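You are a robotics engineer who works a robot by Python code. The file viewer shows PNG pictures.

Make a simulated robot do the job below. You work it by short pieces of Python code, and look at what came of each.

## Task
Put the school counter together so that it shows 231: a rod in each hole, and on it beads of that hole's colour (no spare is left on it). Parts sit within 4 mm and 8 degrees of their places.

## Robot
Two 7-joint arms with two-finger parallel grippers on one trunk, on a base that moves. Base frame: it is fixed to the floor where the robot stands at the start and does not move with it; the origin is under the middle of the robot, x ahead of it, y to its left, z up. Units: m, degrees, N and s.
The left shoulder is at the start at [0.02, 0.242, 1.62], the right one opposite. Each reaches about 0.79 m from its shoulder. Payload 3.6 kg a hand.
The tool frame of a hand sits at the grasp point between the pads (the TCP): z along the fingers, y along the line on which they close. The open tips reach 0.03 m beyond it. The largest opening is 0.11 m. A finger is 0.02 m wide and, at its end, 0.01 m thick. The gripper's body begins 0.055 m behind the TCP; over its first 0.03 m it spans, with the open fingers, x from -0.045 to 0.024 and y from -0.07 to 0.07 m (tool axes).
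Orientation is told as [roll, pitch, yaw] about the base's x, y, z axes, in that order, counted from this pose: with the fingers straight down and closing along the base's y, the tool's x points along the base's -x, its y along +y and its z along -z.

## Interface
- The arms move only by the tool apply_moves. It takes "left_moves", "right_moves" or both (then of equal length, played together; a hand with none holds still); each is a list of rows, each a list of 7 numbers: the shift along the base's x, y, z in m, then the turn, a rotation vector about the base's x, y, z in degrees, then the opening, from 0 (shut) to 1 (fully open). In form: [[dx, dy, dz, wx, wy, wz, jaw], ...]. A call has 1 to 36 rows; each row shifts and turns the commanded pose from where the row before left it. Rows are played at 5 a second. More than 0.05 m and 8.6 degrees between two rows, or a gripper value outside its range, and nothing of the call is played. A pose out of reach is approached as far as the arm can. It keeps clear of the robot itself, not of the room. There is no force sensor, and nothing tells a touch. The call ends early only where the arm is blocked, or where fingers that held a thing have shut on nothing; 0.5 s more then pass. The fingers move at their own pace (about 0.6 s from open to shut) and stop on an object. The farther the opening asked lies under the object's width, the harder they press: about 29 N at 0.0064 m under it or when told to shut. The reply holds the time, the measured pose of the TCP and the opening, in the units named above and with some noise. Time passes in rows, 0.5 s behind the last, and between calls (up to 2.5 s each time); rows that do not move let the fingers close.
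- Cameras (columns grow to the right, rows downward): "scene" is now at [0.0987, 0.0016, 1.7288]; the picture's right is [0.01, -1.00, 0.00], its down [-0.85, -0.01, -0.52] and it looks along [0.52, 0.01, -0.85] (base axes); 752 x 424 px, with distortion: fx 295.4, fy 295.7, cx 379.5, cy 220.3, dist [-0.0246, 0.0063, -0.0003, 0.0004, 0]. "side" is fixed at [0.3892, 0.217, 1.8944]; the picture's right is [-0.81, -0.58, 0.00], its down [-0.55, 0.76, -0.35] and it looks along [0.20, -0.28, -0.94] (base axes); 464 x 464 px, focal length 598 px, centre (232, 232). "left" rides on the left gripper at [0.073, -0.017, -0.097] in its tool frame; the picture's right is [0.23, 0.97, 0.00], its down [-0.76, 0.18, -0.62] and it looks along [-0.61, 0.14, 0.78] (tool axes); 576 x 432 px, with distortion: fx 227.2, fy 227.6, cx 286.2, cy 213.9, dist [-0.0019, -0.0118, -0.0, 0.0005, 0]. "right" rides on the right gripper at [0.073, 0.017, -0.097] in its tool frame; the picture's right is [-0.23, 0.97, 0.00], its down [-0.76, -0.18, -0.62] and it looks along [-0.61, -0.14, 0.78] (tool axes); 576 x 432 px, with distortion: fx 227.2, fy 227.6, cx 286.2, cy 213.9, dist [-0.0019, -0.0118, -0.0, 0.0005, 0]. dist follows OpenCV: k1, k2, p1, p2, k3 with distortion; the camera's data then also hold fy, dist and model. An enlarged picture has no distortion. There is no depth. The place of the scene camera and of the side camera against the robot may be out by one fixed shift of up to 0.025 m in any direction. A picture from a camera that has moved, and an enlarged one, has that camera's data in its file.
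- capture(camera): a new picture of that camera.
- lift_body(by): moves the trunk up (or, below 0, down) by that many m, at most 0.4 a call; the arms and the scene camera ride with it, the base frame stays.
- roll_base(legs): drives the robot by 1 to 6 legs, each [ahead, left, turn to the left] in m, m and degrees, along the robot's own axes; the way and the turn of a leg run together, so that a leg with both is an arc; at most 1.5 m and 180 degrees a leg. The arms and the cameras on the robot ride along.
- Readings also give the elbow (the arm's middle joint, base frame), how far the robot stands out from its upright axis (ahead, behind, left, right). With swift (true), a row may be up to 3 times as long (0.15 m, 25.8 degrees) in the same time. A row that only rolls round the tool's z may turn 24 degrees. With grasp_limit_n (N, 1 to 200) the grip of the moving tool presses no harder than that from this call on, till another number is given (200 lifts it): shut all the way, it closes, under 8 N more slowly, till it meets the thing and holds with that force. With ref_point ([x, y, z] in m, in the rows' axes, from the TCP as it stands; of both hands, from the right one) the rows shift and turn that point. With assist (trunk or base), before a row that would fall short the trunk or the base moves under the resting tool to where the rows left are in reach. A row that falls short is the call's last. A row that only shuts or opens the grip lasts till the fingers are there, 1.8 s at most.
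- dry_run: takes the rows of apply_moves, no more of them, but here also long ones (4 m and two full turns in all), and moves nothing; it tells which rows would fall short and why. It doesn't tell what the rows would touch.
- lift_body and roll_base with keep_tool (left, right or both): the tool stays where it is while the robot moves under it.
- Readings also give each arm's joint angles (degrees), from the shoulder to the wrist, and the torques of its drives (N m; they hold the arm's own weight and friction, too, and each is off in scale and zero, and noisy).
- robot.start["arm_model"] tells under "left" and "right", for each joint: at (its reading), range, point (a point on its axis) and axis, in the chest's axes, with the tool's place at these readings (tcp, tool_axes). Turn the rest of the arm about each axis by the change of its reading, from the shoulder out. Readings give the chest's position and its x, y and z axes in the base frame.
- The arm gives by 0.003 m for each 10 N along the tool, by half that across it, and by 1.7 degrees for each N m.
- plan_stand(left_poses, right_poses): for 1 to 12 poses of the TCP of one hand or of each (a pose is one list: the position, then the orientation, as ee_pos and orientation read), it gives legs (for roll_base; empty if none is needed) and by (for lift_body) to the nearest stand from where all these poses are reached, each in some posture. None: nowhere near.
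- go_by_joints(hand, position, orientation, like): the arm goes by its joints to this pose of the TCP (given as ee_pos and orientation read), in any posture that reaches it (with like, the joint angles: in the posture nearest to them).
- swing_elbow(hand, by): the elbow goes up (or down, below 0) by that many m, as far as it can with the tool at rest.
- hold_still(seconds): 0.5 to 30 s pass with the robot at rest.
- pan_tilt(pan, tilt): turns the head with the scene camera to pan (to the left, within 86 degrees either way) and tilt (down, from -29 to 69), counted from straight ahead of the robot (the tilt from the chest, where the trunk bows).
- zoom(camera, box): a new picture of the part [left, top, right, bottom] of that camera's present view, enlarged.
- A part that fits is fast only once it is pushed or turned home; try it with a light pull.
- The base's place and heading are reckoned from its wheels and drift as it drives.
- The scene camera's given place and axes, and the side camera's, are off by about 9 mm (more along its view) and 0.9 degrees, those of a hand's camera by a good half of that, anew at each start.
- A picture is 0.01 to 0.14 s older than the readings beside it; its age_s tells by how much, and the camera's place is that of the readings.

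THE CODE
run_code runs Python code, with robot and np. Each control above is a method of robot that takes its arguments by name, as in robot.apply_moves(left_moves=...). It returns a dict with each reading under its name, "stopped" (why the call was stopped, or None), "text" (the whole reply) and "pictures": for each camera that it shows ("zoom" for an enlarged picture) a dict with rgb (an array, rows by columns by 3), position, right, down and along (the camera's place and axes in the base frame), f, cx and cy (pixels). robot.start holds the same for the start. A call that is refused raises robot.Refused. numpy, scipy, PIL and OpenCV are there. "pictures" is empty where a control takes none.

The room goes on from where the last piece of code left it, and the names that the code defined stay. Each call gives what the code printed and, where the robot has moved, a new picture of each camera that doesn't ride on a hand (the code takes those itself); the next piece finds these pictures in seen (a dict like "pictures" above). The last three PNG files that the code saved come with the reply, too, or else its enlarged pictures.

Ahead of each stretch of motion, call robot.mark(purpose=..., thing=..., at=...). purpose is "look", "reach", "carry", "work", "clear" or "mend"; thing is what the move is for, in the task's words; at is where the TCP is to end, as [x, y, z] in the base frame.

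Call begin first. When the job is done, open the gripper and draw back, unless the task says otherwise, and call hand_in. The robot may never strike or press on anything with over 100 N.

Request:
begin()

```text
The code runs in /workdir/runs/start0.
time: 0.0
left_ee_pos: [0.4, 0.5003, 1.2347]
left_orientation: [0.0, 0.0, 0.1]
left_grip_width: 0.11
left_joint angles: [21.7, 56.3, -24.0, 79.7, 91.9, -104.1, 36.9]
left_joint torques: [14.97, 12.98, 5.14, 2.94, -0.1, 0.01, 0.02]
left_elbow: [0.1113, 0.4953, 1.4586]
right_ee_pos: [0.3602, -0.1981, 1.155]
right_orientation: [0.0, 0.0, 0.1]
right_grip_width: 0.1101
right_joint angles: [4.8, -0.3, -7.4, 97.7, 46.4, -128.5, 53.5]
right_joint torques: [6.82, -0.32, 0.42, 8.37, -0.1, 0.08, -0.15]
right_elbow: [0.0732, -0.2365, 1.3114]
trunk travel left (down, up): [-0.733, 0.03]
robot x, y, heading: [-0.0008, 0.0011, -0.1]
stands out: [0.458, 0.287, 0.573, 0.295]
chest position: [0.0017, 0.0007, 1.6199]
chest axes: [[1.0, 0.0, -0.0005], [0.0, 1.0, -0.0002], [0.0005, 0.0002, 1.0]]
head pan, tilt: [0.8, 58.5]
at 0 s; pictures: scene, side
```

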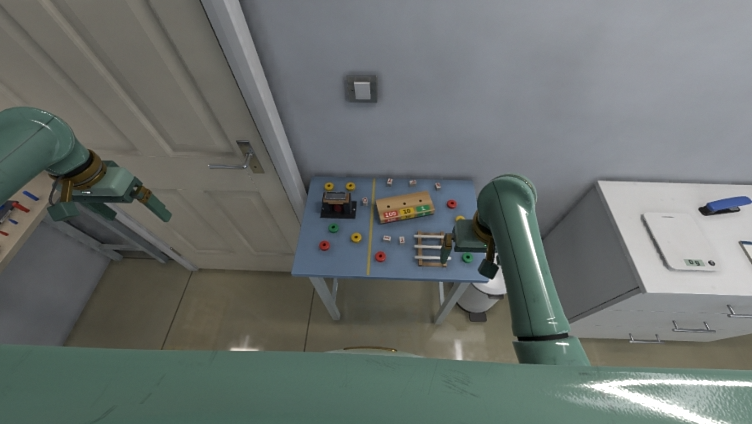

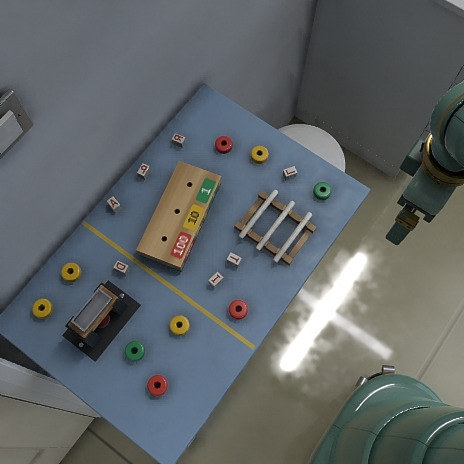

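```python
from PIL import Image
import json
print(robot.start.keys())
print(robot.start['arm_model'])
def save(p,name,scale=1):
    im=Image.fromarray(p['rgb'] if isinstance(p,dict) else p)
    if scale!=1: im=im.resize((int(im.width*scale),int(im.height*scale)),Image.LANCZOS)
    im.save(name)
for k,v in robot.start['pictures'].items():
    print(k,{a:b for a,b in v.items() if a!='rgb'})
z1=robot.zoom(camera='scene',box=[280,160,500,290])['pictures']['zoom']
z2=robot.zoom(camera='side',box=[120,140,250,280])['pictures']['zoom']
z3=robot.zoom(camera='side',box=[210,160,340,290])['pictures']['zoom']
for z in (z1,z2,z3): print(z['rgb'].shape,{a:b for a,b in z.items() if a!='rgb'})
save(z1,'z1.png');save(z2,'z2.png');save(z3,'z3.png')
```

```text
dict_keys(['stopped', 'text', 'time', 'left_ee_pos', 'left_orientation', 'left_grip_width', 'left_joint angles', 'left_joint torques', 'left_elbow', 'right_ee_pos', 'right_orientation', 'right_grip_width', 'right_joint angles', 'right_joint torques', 'right_elbow', 'trunk travel left (down, up)', 'robot x, y, heading', 'stands out', 'chest position', 'chest axes', 'head pan, tilt', 'pictures', 'arm_model'])
{'left': {'at': [21.75, 56.35, -23.97, 79.71, 91.87, -104.09, 36.91], 'range': [[-66.0, 170.0], [-23.0, 147.0], [-147.0, 147.0], [2.0, 144.0], [-164.0, 164.0], [-164.0, 164.0], [-172.0, 172.0]], 'point': [[0.0195, 0.1734, 0.0003], [0.0195, 0.2414, 0.0003], [0.0388, 0.3194, -0.0479], [0.112, 0.4946, -0.1595], [0.2046, 0.513, -0.1806], [0.3994, 0.4987, -0.1939], [0.3994, 0.4987, -0.2489]], 'axis': [[0.0, -1.0, -0.0002], [0.9287, -0.0001, 0.3708], [-0.2055, -0.8325, 0.5145], [-0.0953, -0.5062, -0.8571], [-0.9951, 0.0728, 0.0676], [-0.5194, -0.693, 0.4999], [-0.0001, -0.0003, 1.0]], 'slides': [False, False, False, False, False, False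, False], 'tcp': [0.3995, 0.4988, -0.3839], 'tool_axes': [[-1.0, -0.0009, -0.0001], [-0.0009, 1.0, 0.0003], [0.0001, 0.0003, -1.0]]}, 'right': {'at': [4.8, -0.29, -7.43, 97.71, 46.38, -128.49, 53.54], 'range': [[-66.0, 170.0], [-23.0, 147.0], [-147.0, 147.0], [2.0, 144.0], [-164.0, 164.0], [-164.0, 164.0], [-172.0, 172.0]], 'point': [[0.0195, -0.1739, 0.0002], [0.0195, -0.242, 0.0002], [0.0274, -0.2415, -0.0931], [0.0746, -0.2366, -0.3082], [0.17, -0.2242, -0.3167], [0.3596, -0.1992, -0.2742], [0.3596, -0.1992, -0.3292]], 'axis': [[0.0, -1.0, -0.0002], [-0.9965, 0.0, -0.084], [0.084, 0.0052, -0.9965], [0.1293, -0.9916, 0.0058], [0.9678, 0.1275, 0.2169], [0.6967, -0.5145, -0.4999], [0.0004, 0.0001, -1.0]], 'slides': [False, False, False, False, False, False, False], 'tcp': [0.3597, -0.1992, -0.4642], 'tool_axes': [[-1.0, 0.0, -0.0004], [0.0, 1.0, 0.0001], [0.0004, 0.0001, -1.0]]}}
scene {'position': array([9.8700e-02, 1.6000e-03, 1.7288e+00]), 'right': array([ 1.460e-02, -9.999e-01,  2.000e-04]), 'down': array([-0.8524, -0.0125, -0.5227]), 'along': array([ 0.5226,  0.0075, -0.8525]), 'f': 295.4, 'cx': 379.5, 'cy': 220.3, 'fy': 295.7, 'dist': array([-0.0246,  0.0063, -0.0003,  0.0004,  0.    ]), 'model': 'radial', 'age_s': 0.025}
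right {'position': array([ 0.2877, -0.1813,  1.2519]), 'right': array([2.265e-01, 9.741e-01, 4.000e-04]), 'down': array([ 0.762 , -0.1774,  0.6228]), 'along': array([ 0.6067, -0.1408, -0.7823]), 'f': 227.2, 'cx': 286.2, 'cy': 213.9, 'fy': 227.6, 'dist': array([-0.0019, -0.0118, -0.    ,  0.0005,  0.    ]), 'model': 'radial', 'age_s': 0.026}
left {'position': array([0.3265, 0.482 , 1.3338]), 'right': array([-2.277e-01,  9.737e-01, -4.000e-04]), 'down': array([0.7615, 0.1783, 0.6232]), 'along': array([ 0.6068,  0.1415, -0.7821]), 'f': 227.2, 'cx': 286.2, 'cy': 213.9, 'fy': 227.6, 'dist': array([-0.0019, -0.0118, -0.    ,  0.0005,  0.    ]), 'model': 'radial', 'age_s': 0.041}
side {'position': array([0.3892, 0.217 , 1.8944]), 'right': array([-0.8123, -0.5832,  0.    ]), 'down': array([-0.5467,  0.7615, -0.3481]), 'along': array([ 0.203 , -0.2828, -0.9375]), 'f': 597.8, 'cx': 232.0, 'cy': 232.0, 'age_s': 0.103}
(421, 752, 3) {'position': array([9.8700e-02, 1.6000e-03, 1.7288e+00]), 'right': array([ 1.460e-02, -9.999e-01,  2.000e-04]), 'down': array([-0.8524, -0.0125, -0.5227]), 'along': array([ 0.5226,  0.0075, -0.8525]), 'f': 952.4, 'cx': 341.8, 'cy': 194.9, 'age_s': 0.025}
(464, 464, 3) {'position': array([0.3892, 0.217 , 1.8944]), 'right': array([-0.8123, -0.5832,  0.    ]), 'down': array([-0.5467,  0.7615, -0.3481]), 'along': array([ 0.203 , -0.2828, -0.9375]), 'f': 1981.3, 'cx': 387.8, 'cy': 304.9, 'age_s': 0.103}
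(464, 464, 3) {'position': array([0.3892, 0.217 , 1.8944]), 'right': array([-0.8123, -0.5832,  0.    ]), 'down': array([-0.5467,  0.7615, -0.3481]), 'along': array([ 0.203 , -0.2828, -0.9375]), 'f': 2133.7, 'cx': 78.5, 'cy': 257.0, 'age_s': 0.103}
at 0 s; pictures: z1.png, z2.png, z3.png
```

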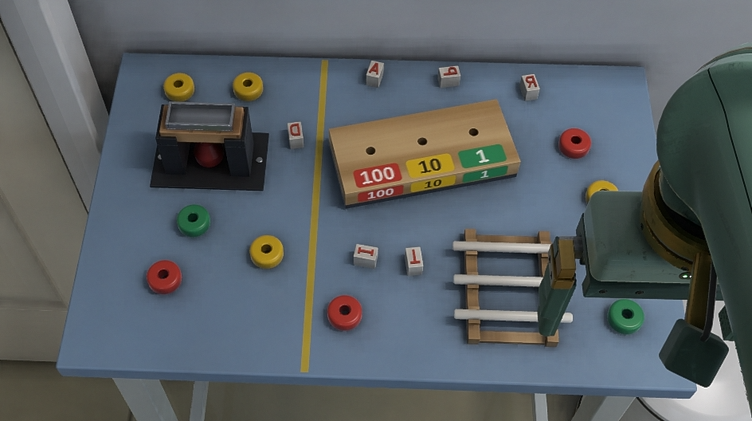

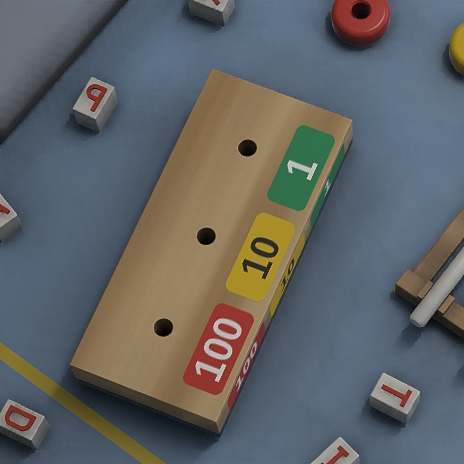

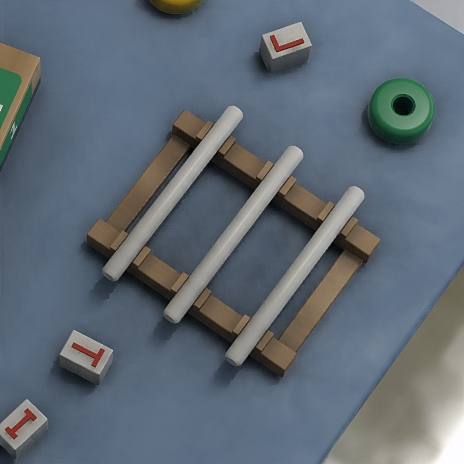

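```python
z4=robot.zoom(camera='side',box=[20,250,200,430])['pictures']['zoom']
z5=robot.zoom(camera='scene',box=[305,170,405,270])['pictures']['zoom']
z6=robot.zoom(camera='scene',box=[365,180,485,275])['pictures']['zoom']
save(z4,'z1.png',2);save(z5,'z2.png',2);save(z6,'z3.png',2)
for z in (z4,z5,z6): print(z['rgb'].shape,{a:b for a,b in z.items() if a in('f','cx','cy')})
```

```text
(464, 464, 3) {'f': 1541.0, 'cx': 546.5, 'cy': -46.4}
(421, 752, 3) {'f': 1240.3, 'cx': 479.1, 'cy': 211.5}
(421, 752, 3) {'f': 1304.9, 'cx': 174.1, 'cy': 178.3}
at 0 s; pictures: z1.png, z2.png, z3.png
```

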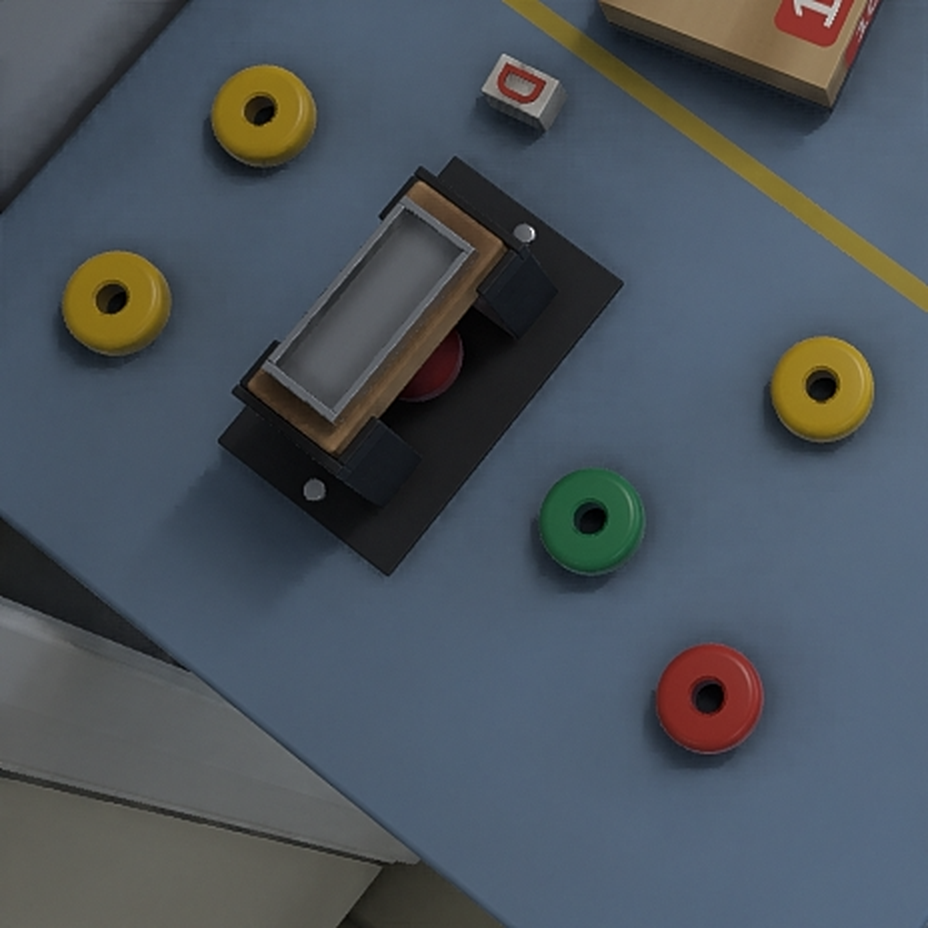

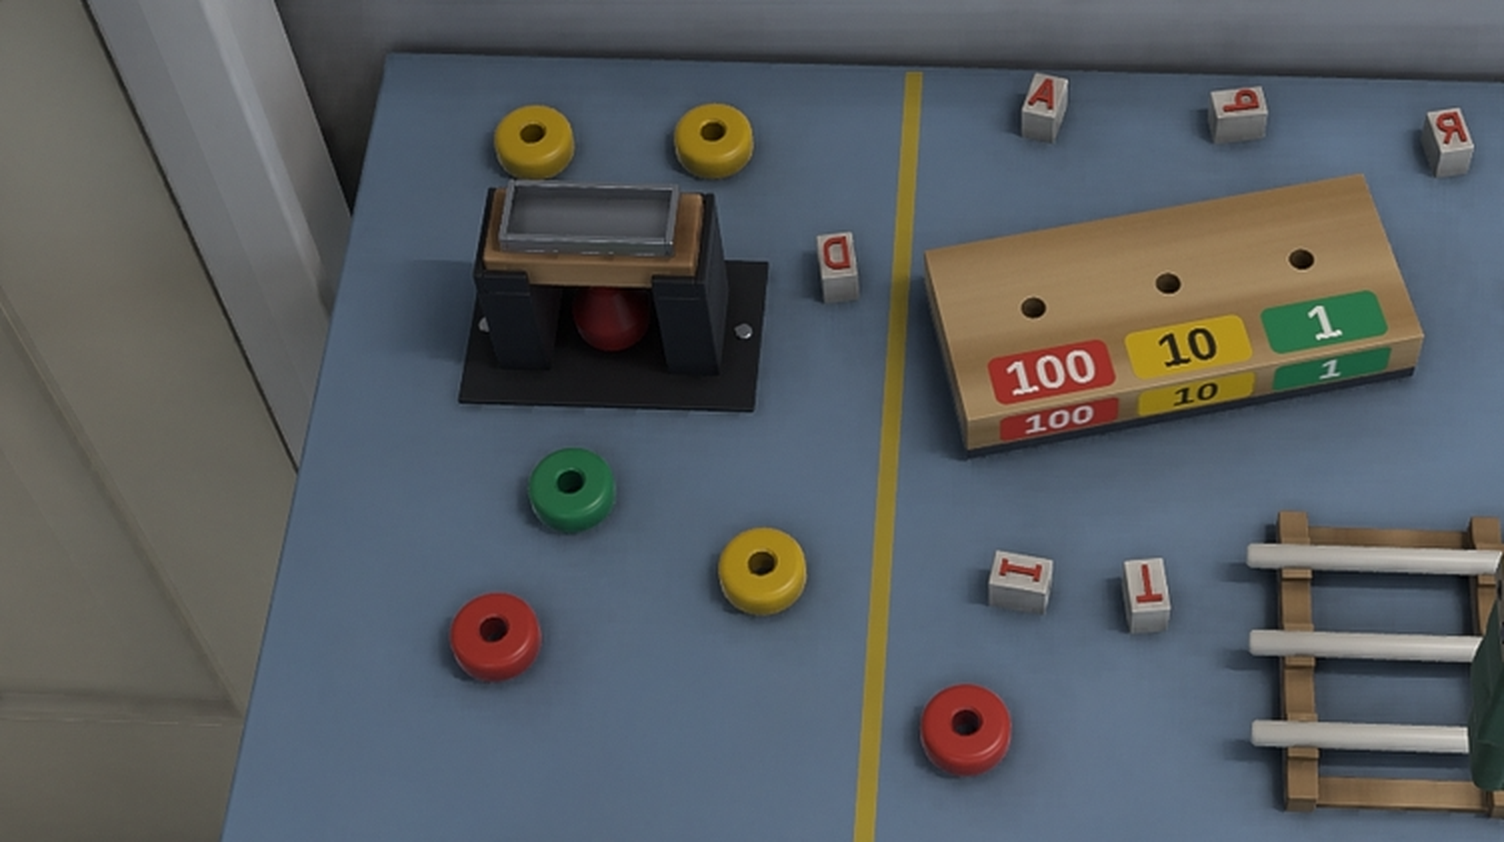

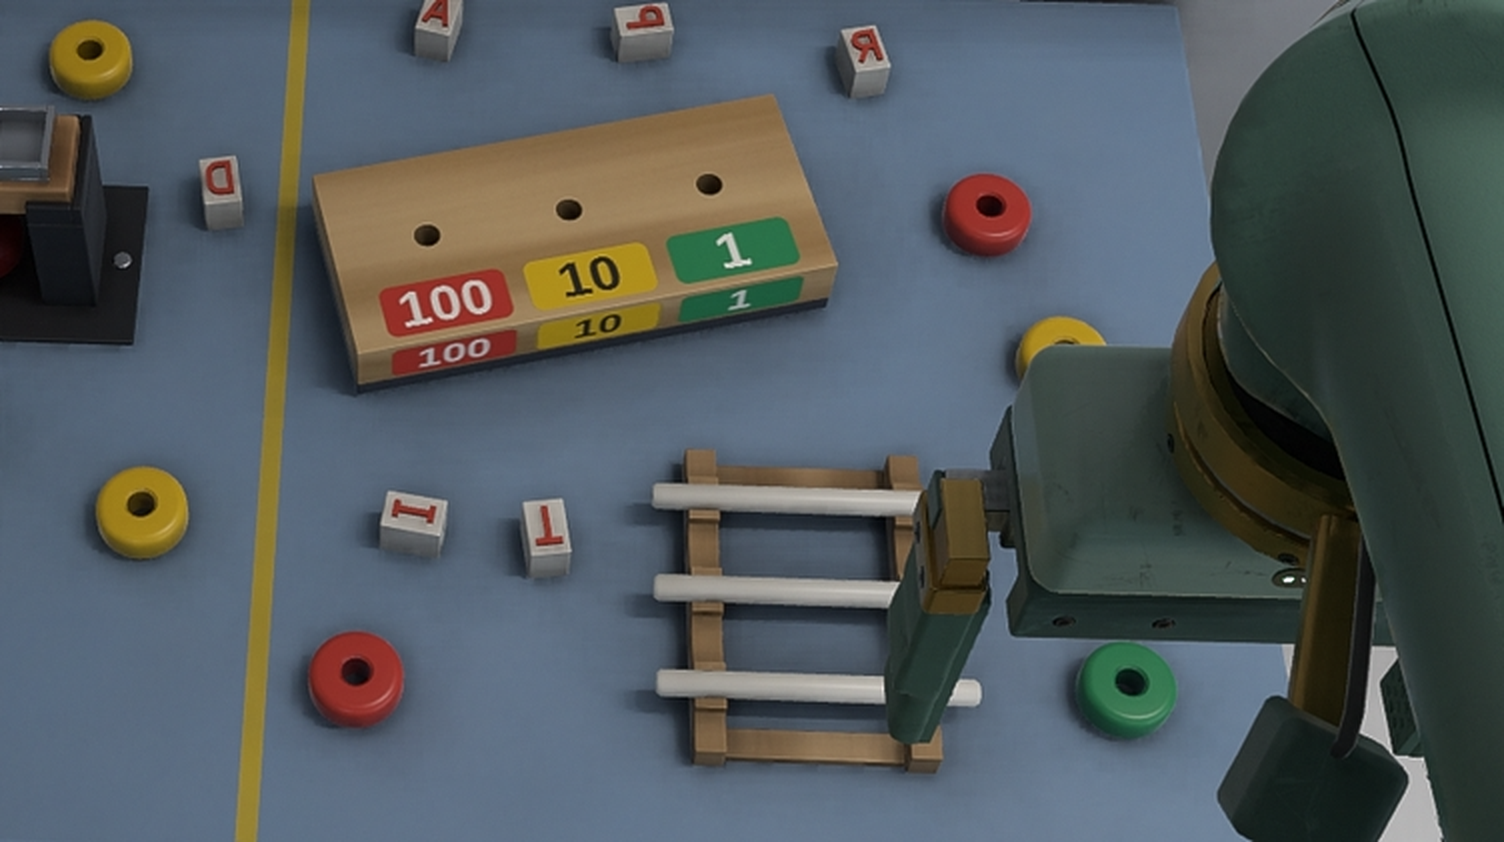

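```python
r0=robot.capture(camera='right')['pictures']['right']
l0=robot.capture(camera='left')['pictures']['left']
save(r0,'z1.png',2);save(l0,'z2.png',1)
```

```text
at 0 s; pictures: z1.png, z2.png
```

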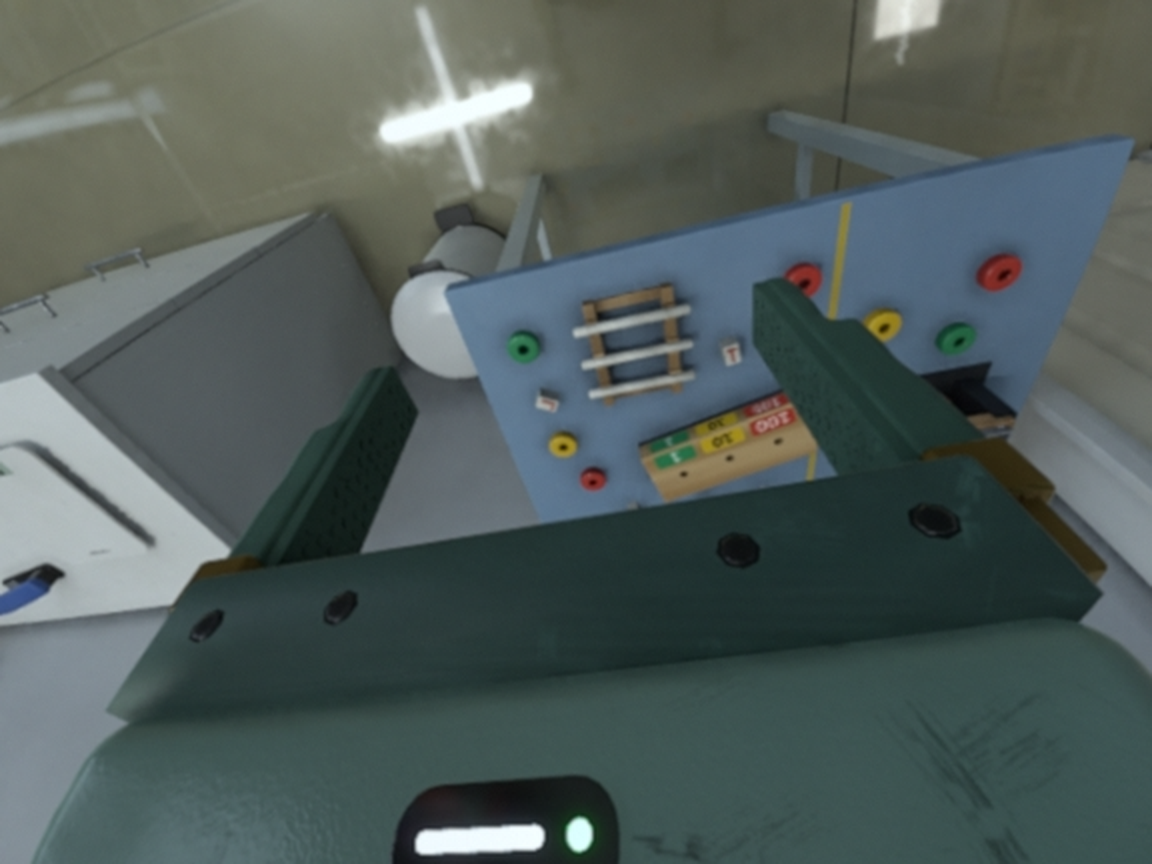

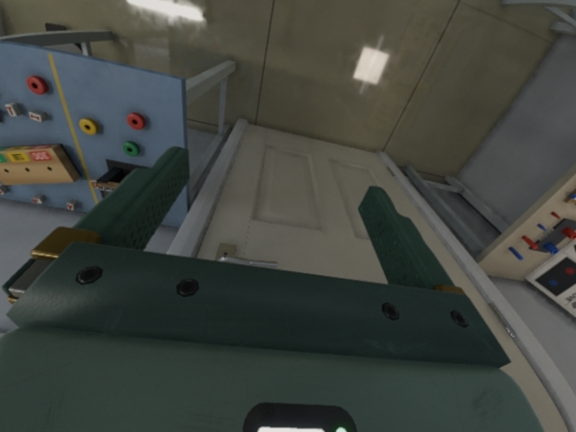

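```python
import cv2
from scipy.spatial.transform import Rotation as Rot
from scipy.optimize import least_squares
np.set_printoptions(precision=4,suppress=True,linewidth=150)
def camR(p):
    M=np.stack([p['right'],p['down'],p['along']],1).astype(float)
    U,_,Vt=np.linalg.svd(M); return U@Vt
def ray(p,u,v):
    x=(u-p['cx'])/p['f']; y=(v-p['cy'])/p.get('fy',p['f'])
    if 'dist' in p:
        x,y=cv2.undistortPoints(np.array([[[x,y]]],float),np.eye(3),np.array(p['dist'],float))[0,0]
    d=camR(p)@np.array([x,y,1.]); return np.array(p['position'],float),d/np.linalg.norm(d)
def proj(p,P):
    P=np.atleast_2d(P); q=(P-p['position'])@camR(p); xy=q[:,:2]/q[:,2:]
    if 'dist' in p:
        xy=cv2.projectPoints(np.c_[xy,np.ones(len(xy))],np.zeros(3),np.zeros(3),np.eye(3),np.array(p['dist'],float))[0][:,0]
    return xy*[p['f'],p.get('fy',p['f'])]+[p['cx'],p['cy']]
def onz(p,u,v,z):
    o,d=ray(p,u,v); return o+d*(z-o[2])/d[2]
def tri(obs):
    A=np.zeros((3,3));b=np.zeros(3);rs=[ray(*o) for o in obs]
    for o,d in rs:
        M=np.eye(3)-np.outer(d,d);A+=M;b+=M@o
    P=np.linalg.solve(A,b)
    return P,[float(np.linalg.norm(np.cross(P-o,d))) for o,d in rs]
print(tri([(z2,163.5,327.5),(z6,427/2,235/2),(r0,778/2,441/2)]))
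print(tri([(z2,206,236.5),(z6,568.5/2,209/2),(r0,729.5/2,458/2)]))
print(tri([(z2,247.5,148),(z6,709/2,184/2),(r0,684/2,474/2)]))
zr0=robot.zoom(camera='right',box=[230,120,430,270])['pictures']['zoom']
zr1=robot.zoom(camera='right',box=[376,60,576,210])['pictures']['zoom']
zl0=robot.zoom(camera='left',box=[0,50,220,215])['pictures']['zoom']
save(zr0,'z1.png',2);save(zr1,'z2.png',2);save(zl0,'z3.png',2)
```

```text
(array([ 0.7154, -0.0184,  0.8156]), [0.005160608401129573, 0.005365086655064416, 0.010279053146944467])
(array([ 0.7315, -0.0785,  0.8138]), [0.0044546174411423415, 0.005258052201589155, 0.00944285051248833])
(array([ 0.7471, -0.1389,  0.8126]), [0.004001755823184168, 0.00520163620565866, 0.008834602837975223])
at 0 s; pictures: z1.png, z2.png, z3.png
```

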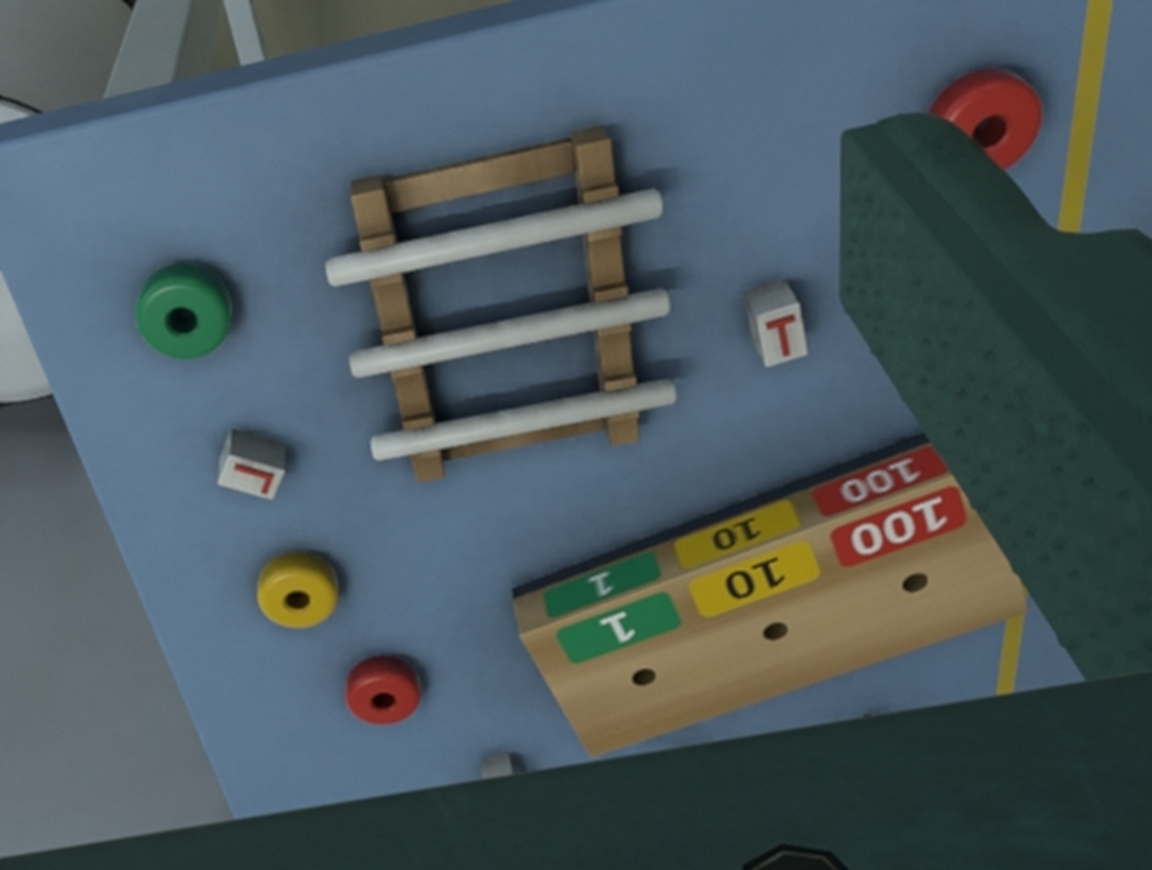

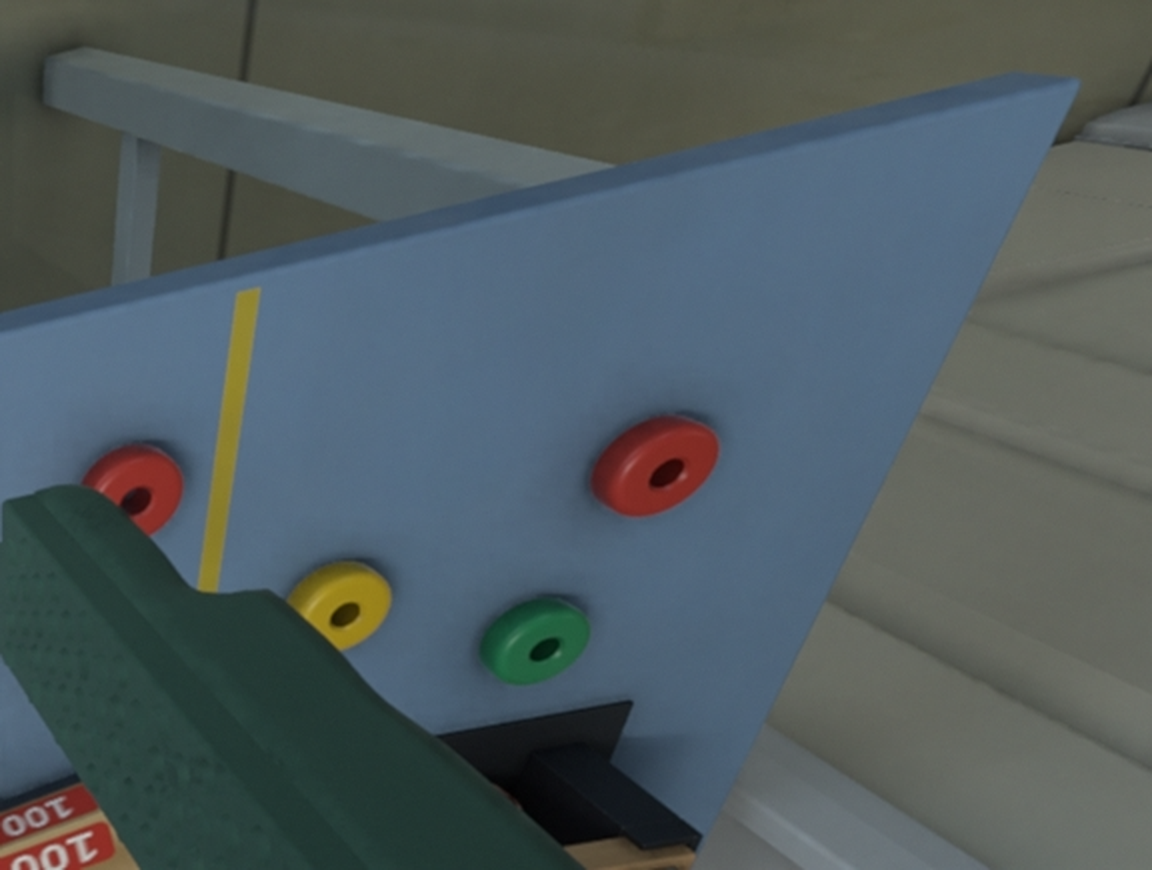

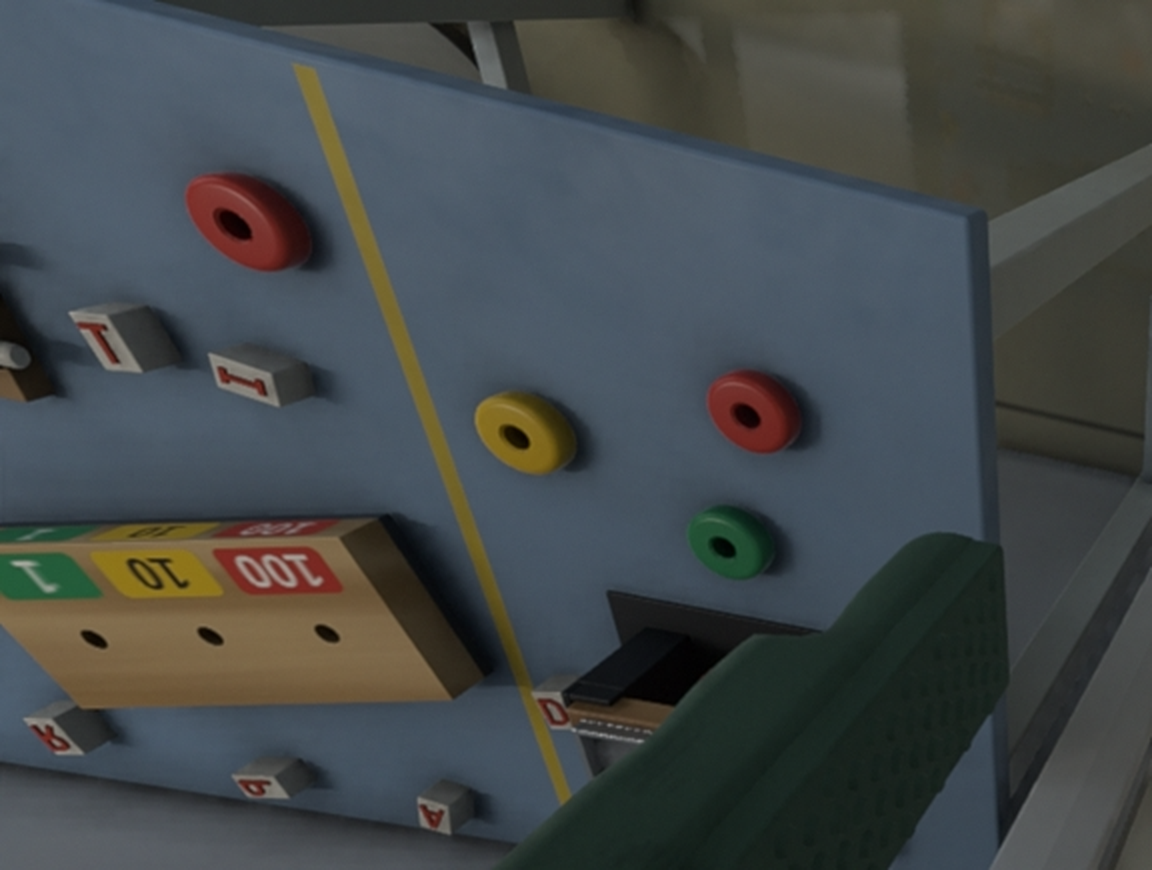

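```python
OBS=[]  # (cam, shot id, pic, name, u, v, sigma_px)
def add(cam,shot,p,d,s=1,sig=0.7):
    for k,(u,v) in d.items(): OBS.append((cam,shot,{a:b for a,b in p.items() if a!='rgb'},k,u/s,v/s,sig))
add('scene','s0',z5,dict(Y2=(533,133),Y3=(713,131),G1=(570,481),Y1=(762,563),R2=(494,628),R1=(966,722),H1=(1033,307),H2=(1168,283),H3=(1301,259),bBL=(925,253),bBR=(1364,175),bFR=(1423,336),bFL=(967,420),pFL=(460,402),pFR=(754,409)),2)
add('scene','s0',z6,dict(R3=(990,205),G2=(1131,681)),2)
add('scene','s0',z6,dict(AL=(653,495),BL=(654,587),CL=(657,683),CR=(981,693)),2,1.5)
add('scene','s0',z1,dict(tapeN=(305,372),tFL=(57,368)),1,1)
add('side','d0',z4,dict(Y3=(259,108),Y2=(111,297),Y1=(821,384),G1=(590,517),R2=(708,695),pFL=(389,575),pFR=(623,284)),2)
add('side','d0',z2,dict(H1=(163.5,327.5),H2=(206,236.5),H3=(247.5,148),bBL=(71,366),bBR=(212,70),bFR=(353,119),bFL=(219,421),R3=(361,10)),1,1)
add('side','d0',z3,dict(G2=(403,105)),1,1)
add('side','d0',z3,dict(AL=(110,276),AR=(236,111),BL=(171,319),BR=(296,151),CL=(233,362),CR=(357,191)),1,2)
add('right','r0',zr0,dict(G2=(181,320),Y4=(297,599),R3=(383,700),H3=(644,677),H2=(775,631),H1=(915,582),R1=(989,130),bFR=(520,635),bBR=(592,755)),2)
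add('right','r0',zr0,dict(CR=(328,272),CL=(661,203),BR=(351,365),BL=(668,302),AR=(372,448),AL=(675,392)),2,1.5)
add('right','r0',zr1,dict(Y1=(345,614),G1=(544,649),R2=(667,473),pFL=(632,702),tapeN=(248,290),tFL=(1081,80)),2)
add('left','l0',zl0,dict(R1=(233,224),Y1=(515,436),R2=(746,415),G1=(722,546),H1=(327,633),H2=(210,636),H3=(94,639),bFL=(340,537),bBL=(452,699),bBR=(82,709),tapeN=(305,66),pFR=(609,591),tFL=(968,216)),2)
add('side','d0',robot.start['pictures']['side'],dict(Y4=(260,153)),1,1)
PRI={'scene':(0.015,0.9),'side':(0.015,0.9),'left':(0.004,0.45),'right':(0.004,0.45)}
def corr(p,e,e2=None):
    R=camR(p); q=dict(p)
    if e2 is not None: e=e+e2
    q['position']=np.array(p['position'])+R@e[:3]
    R2=R@Rot.from_rotvec(e[3:]).as_matrix()
    q['right'],q['down'],q['along']=R2.T
    return q
PTS={};CE={};SE={}
def BA(extra=None,verbose=True,shot_sig=(0.0005,0.08)):
    global PTS,CE,SE
    names=sorted({o[3] for o in OBS}); cams=list(PRI); shots=sorted({o[1] for o in OBS})
    x0=[]
    for n in names:
        if n in PTS: x0+=list(PTS[n])
        else:
            ob=[(o[2],o[4],o[5]) for o in OBS if o[3]==n]
            x0+=list(tri(ob)[0] if len(ob)>1 else onz(*ob[0],0.8))
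    for c in cams: x0+=list(CE.get(c,np.zeros(6)))
    for s in shots: x0+=list(SE.get(s,np.zeros(6)))
    N=3*len(names)
    groups={}
    for o in OBS: groups.setdefault((o[0],o[1],o[2]['f'],o[2]['cx'],o[2]['cy']),[]).append(o)
    def un(x):
        P={n:x[3*i:3*i+3] for i,n in enumerate(names)}
        C={c:x[N+6*i:N+6*i+6] for i,c in enumerate(cams)}
        S={s:x[N+24+6*i:N+30+6*i] for i,s in enumerate(shots)}
        return P,C,S
    def f(x,rep=False):
        P,C,S=un(x); r=[]
        for k,g in groups.items():
            q=corr(g[0][2],C[k[0]],S[k[1]])
            e=(proj(q,np.array([P[o[3]] for o in g]))-np.array([o[4:6] for o in g]))/np.array([[o[6]] for o in g])
            r+=list(e.ravel())
            if rep:
                for o,ee in zip(g,e):
                    if np.linalg.norm(ee)>2: print('  res',o[0],o[1],o[3],ee*o[6])
        for c in cams: r+=list(C[c][:3]/PRI[c][0])+list(C[c][3:]/np.radians(PRI[c][1]))
        for s in shots: r+=list(S[s][:3]/shot_sig[0])+list(S[s][3:]/np.radians(shot_sig[1]))
        for grp in (['R1','R2','R3','Y1','Y2','Y3','Y4','G1','G2'],['H1','H2','H3','bBL','bBR','bFL','bFR'],['AL','AR','BL','BR','CL','CR'],['tapeN','tFL']):
            zs=np.array([P[n][2] for n in grp if n in P]); r+=list((zs-zs.mean())/0.0003)
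        if extra: r+=list(extra(P,C,S))
        return np.array(r)
    s=least_squares(f,np.array(x0),loss='soft_l1',f_scale=2,x_scale=0.001)
    PTS,CE,SE=un(s.x)
    cov=np.linalg.pinv(s.jac.T@s.jac); sd=un(np.sqrt(np.diag(cov)))
    if verbose:
        print('cost',s.cost,len(s.fun)); f(s.x,True)
        for n in names: print(n,PTS[n],sd[0][n]*1000)
        for c in cams: print(c,CE[c][:3]*1000,np.degrees(CE[c][3:]),'sd',sd[1][c][:3]*1000,np.degrees(sd[1][c][3:]))
BA()
```

```text
cost 20.684567756238955 232
  res scene s0 bBR [-1.4614 -0.4124]
  res side d0 bFL [-2.5415  0.6835]
AL [ 0.5846 -0.109   0.824 ] [4.7801 4.1081 5.755 ]
AR [ 0.5842 -0.228   0.824 ] [4.9948 4.9213 5.7566]
BL [ 0.5447 -0.1086  0.824 ] [4.5334 4.0279 5.7547]
BR [ 0.5446 -0.2278  0.824 ] [4.751  4.8484 5.7568]
CL [ 0.5049 -0.1084  0.824 ] [4.3116 3.9582 5.7546]
CR [ 0.5046 -0.228   0.824 ] [4.5147 4.7584 5.7572]
G1 [0.6131 0.1738 0.8194] [4.6909 3.3603 5.6941]
G2 [ 0.5132 -0.2866  0.8194] [4.6224 5.2187 5.6926]
H1 [ 0.6951 -0.0185  0.8376] [5.251 3.878 5.646]
H2 [ 0.7096 -0.0765  0.8376] [5.4274 4.1667 5.6544]
H3 [ 0.7242 -0.1344  0.8376] [5.6245 4.5107 5.6657]
R1 [0.5077 0.0039 0.8193] [4.1335 3.4048 5.6754]
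R2 [0.5432 0.1969 0.8194] [4.2754 3.2409 5.6823]
R3 [ 0.7302 -0.2541  0.8194] [6.0005 5.3753 5.6921]
Y1 [0.577  0.0904 0.8193] [4.4665 3.3253 5.6814]
Y2 [0.7981 0.2133 0.8193] [6.0847 3.8787 5.6928]
Y3 [0.8019 0.1304 0.8193] [6.1226 3.8669 5.6924]
Y4 [ 0.6586 -0.2782  0.8194] [5.5892 5.4378 5.6904]
bBL [0.7227 0.0296 0.8376] [5.4288 3.7934 5.6495]
bBR [ 0.7715 -0.1627  0.8375] [6.0448 4.8103 5.6752]
bFL [0.6372 0.0078 0.8375] [4.8286 3.6503 5.6493]
bFR [ 0.6857 -0.185   0.8377] [5.4227 4.7385 5.6538]
pFL [0.6596 0.2296 0.8063] [5.0796 3.5542 6.0577]
pFR [0.6598 0.1019 0.8049] [5.0402 3.5249 5.9209]
tFL [0.4418 0.2952 0.8033] [3.9255 3.3532 5.796 ]
tapeN [0.4453 0.0427 0.8034] [3.8724 3.2135 5.7794]
scene [15.5146 12.4811  5.5009] [ 0.2643 -0.9792 -0.8078] sd [5.4105 5.1328 4.8579] [0.2792 0.3194 0.2639]
side [5.0187 2.6639 3.924 ] [-0.2543  0.5024 -0.4977] sd [6.9754 8.1031 5.5088] [0.4331 0.3701 0.293 ]
left [ 1.486  -1.3808  0.6931] [0.0821 0.023  0.6009] sd [3.8401 3.4682 3.1896] [0.2797 0.2318 0.2695]
right [ 0.2542  3.1246 -0.8444] [-0.2878  0.0981  0.3589] sd [3.7776 3.5923 3.2075] [0.2339 0.27   0.2414]
at 0 s; pictures: none, as the robot has not moved
```

```python
def cur(cam):
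    return robot.capture(camera=cam)['pictures'][cam]
def zoomat(cam,P,mag=6,base=None):
    p=base or cur(cam); u,v=proj(corr(p,CE[cam]),np.array(P))[0]
    H,W=p['rgb'].shape[:2]; w=W/mag/2;h=H/mag/2
    u=min(max(u,w),W-w);v=min(max(v,h),H-h)
    return robot.zoom(camera=cam,box=[int(round(u-w)),int(round(v-h)),int(round(u+w)),int(round(v+h))])['pictures']['zoom']
za=zoomat('side',(PTS['BL']+PTS['BR'])/2,5); zb=zoomat('side',PTS['H2'],6); zc=zoomat('side',PTS['Y1'],6)
zd=zoomat('side',[0.76,0.14,0.83],3)
ze=zoomat('scene',[0.76,0.12,0.83],6)
save(np.hstack([za['rgb'],zb['rgb']]),'z1.png',2);save(np.hstack([zc['rgb'],zd['rgb']]),'z2.png',2);save(ze,'z3.png',2)
for z in (za,zb,zc,zd,ze): print(z['rgb'].shape,{a:b for a,b in z.items() if a in('f','cx','cy')})
```

```text
(464, 464, 3) {'f': 2982.6, 'cx': 15.0, 'cy': 264.4}
(464, 464, 3) {'f': 3602.4, 'cx': 560.4, 'cy': 355.5}
(464, 464, 3) {'f': 3602.4, 'cx': 548.4, 'cy': -325.4}
(464, 464, 3) {'f': 1789.6, 'cx': 679.5, 'cy': 68.9}
(421, 752, 3) {'f': 1745.7, 'cx': 539.4, 'cy': 375.0}
at 0 s; pictures: z1.png, z2.png, z3.png
```

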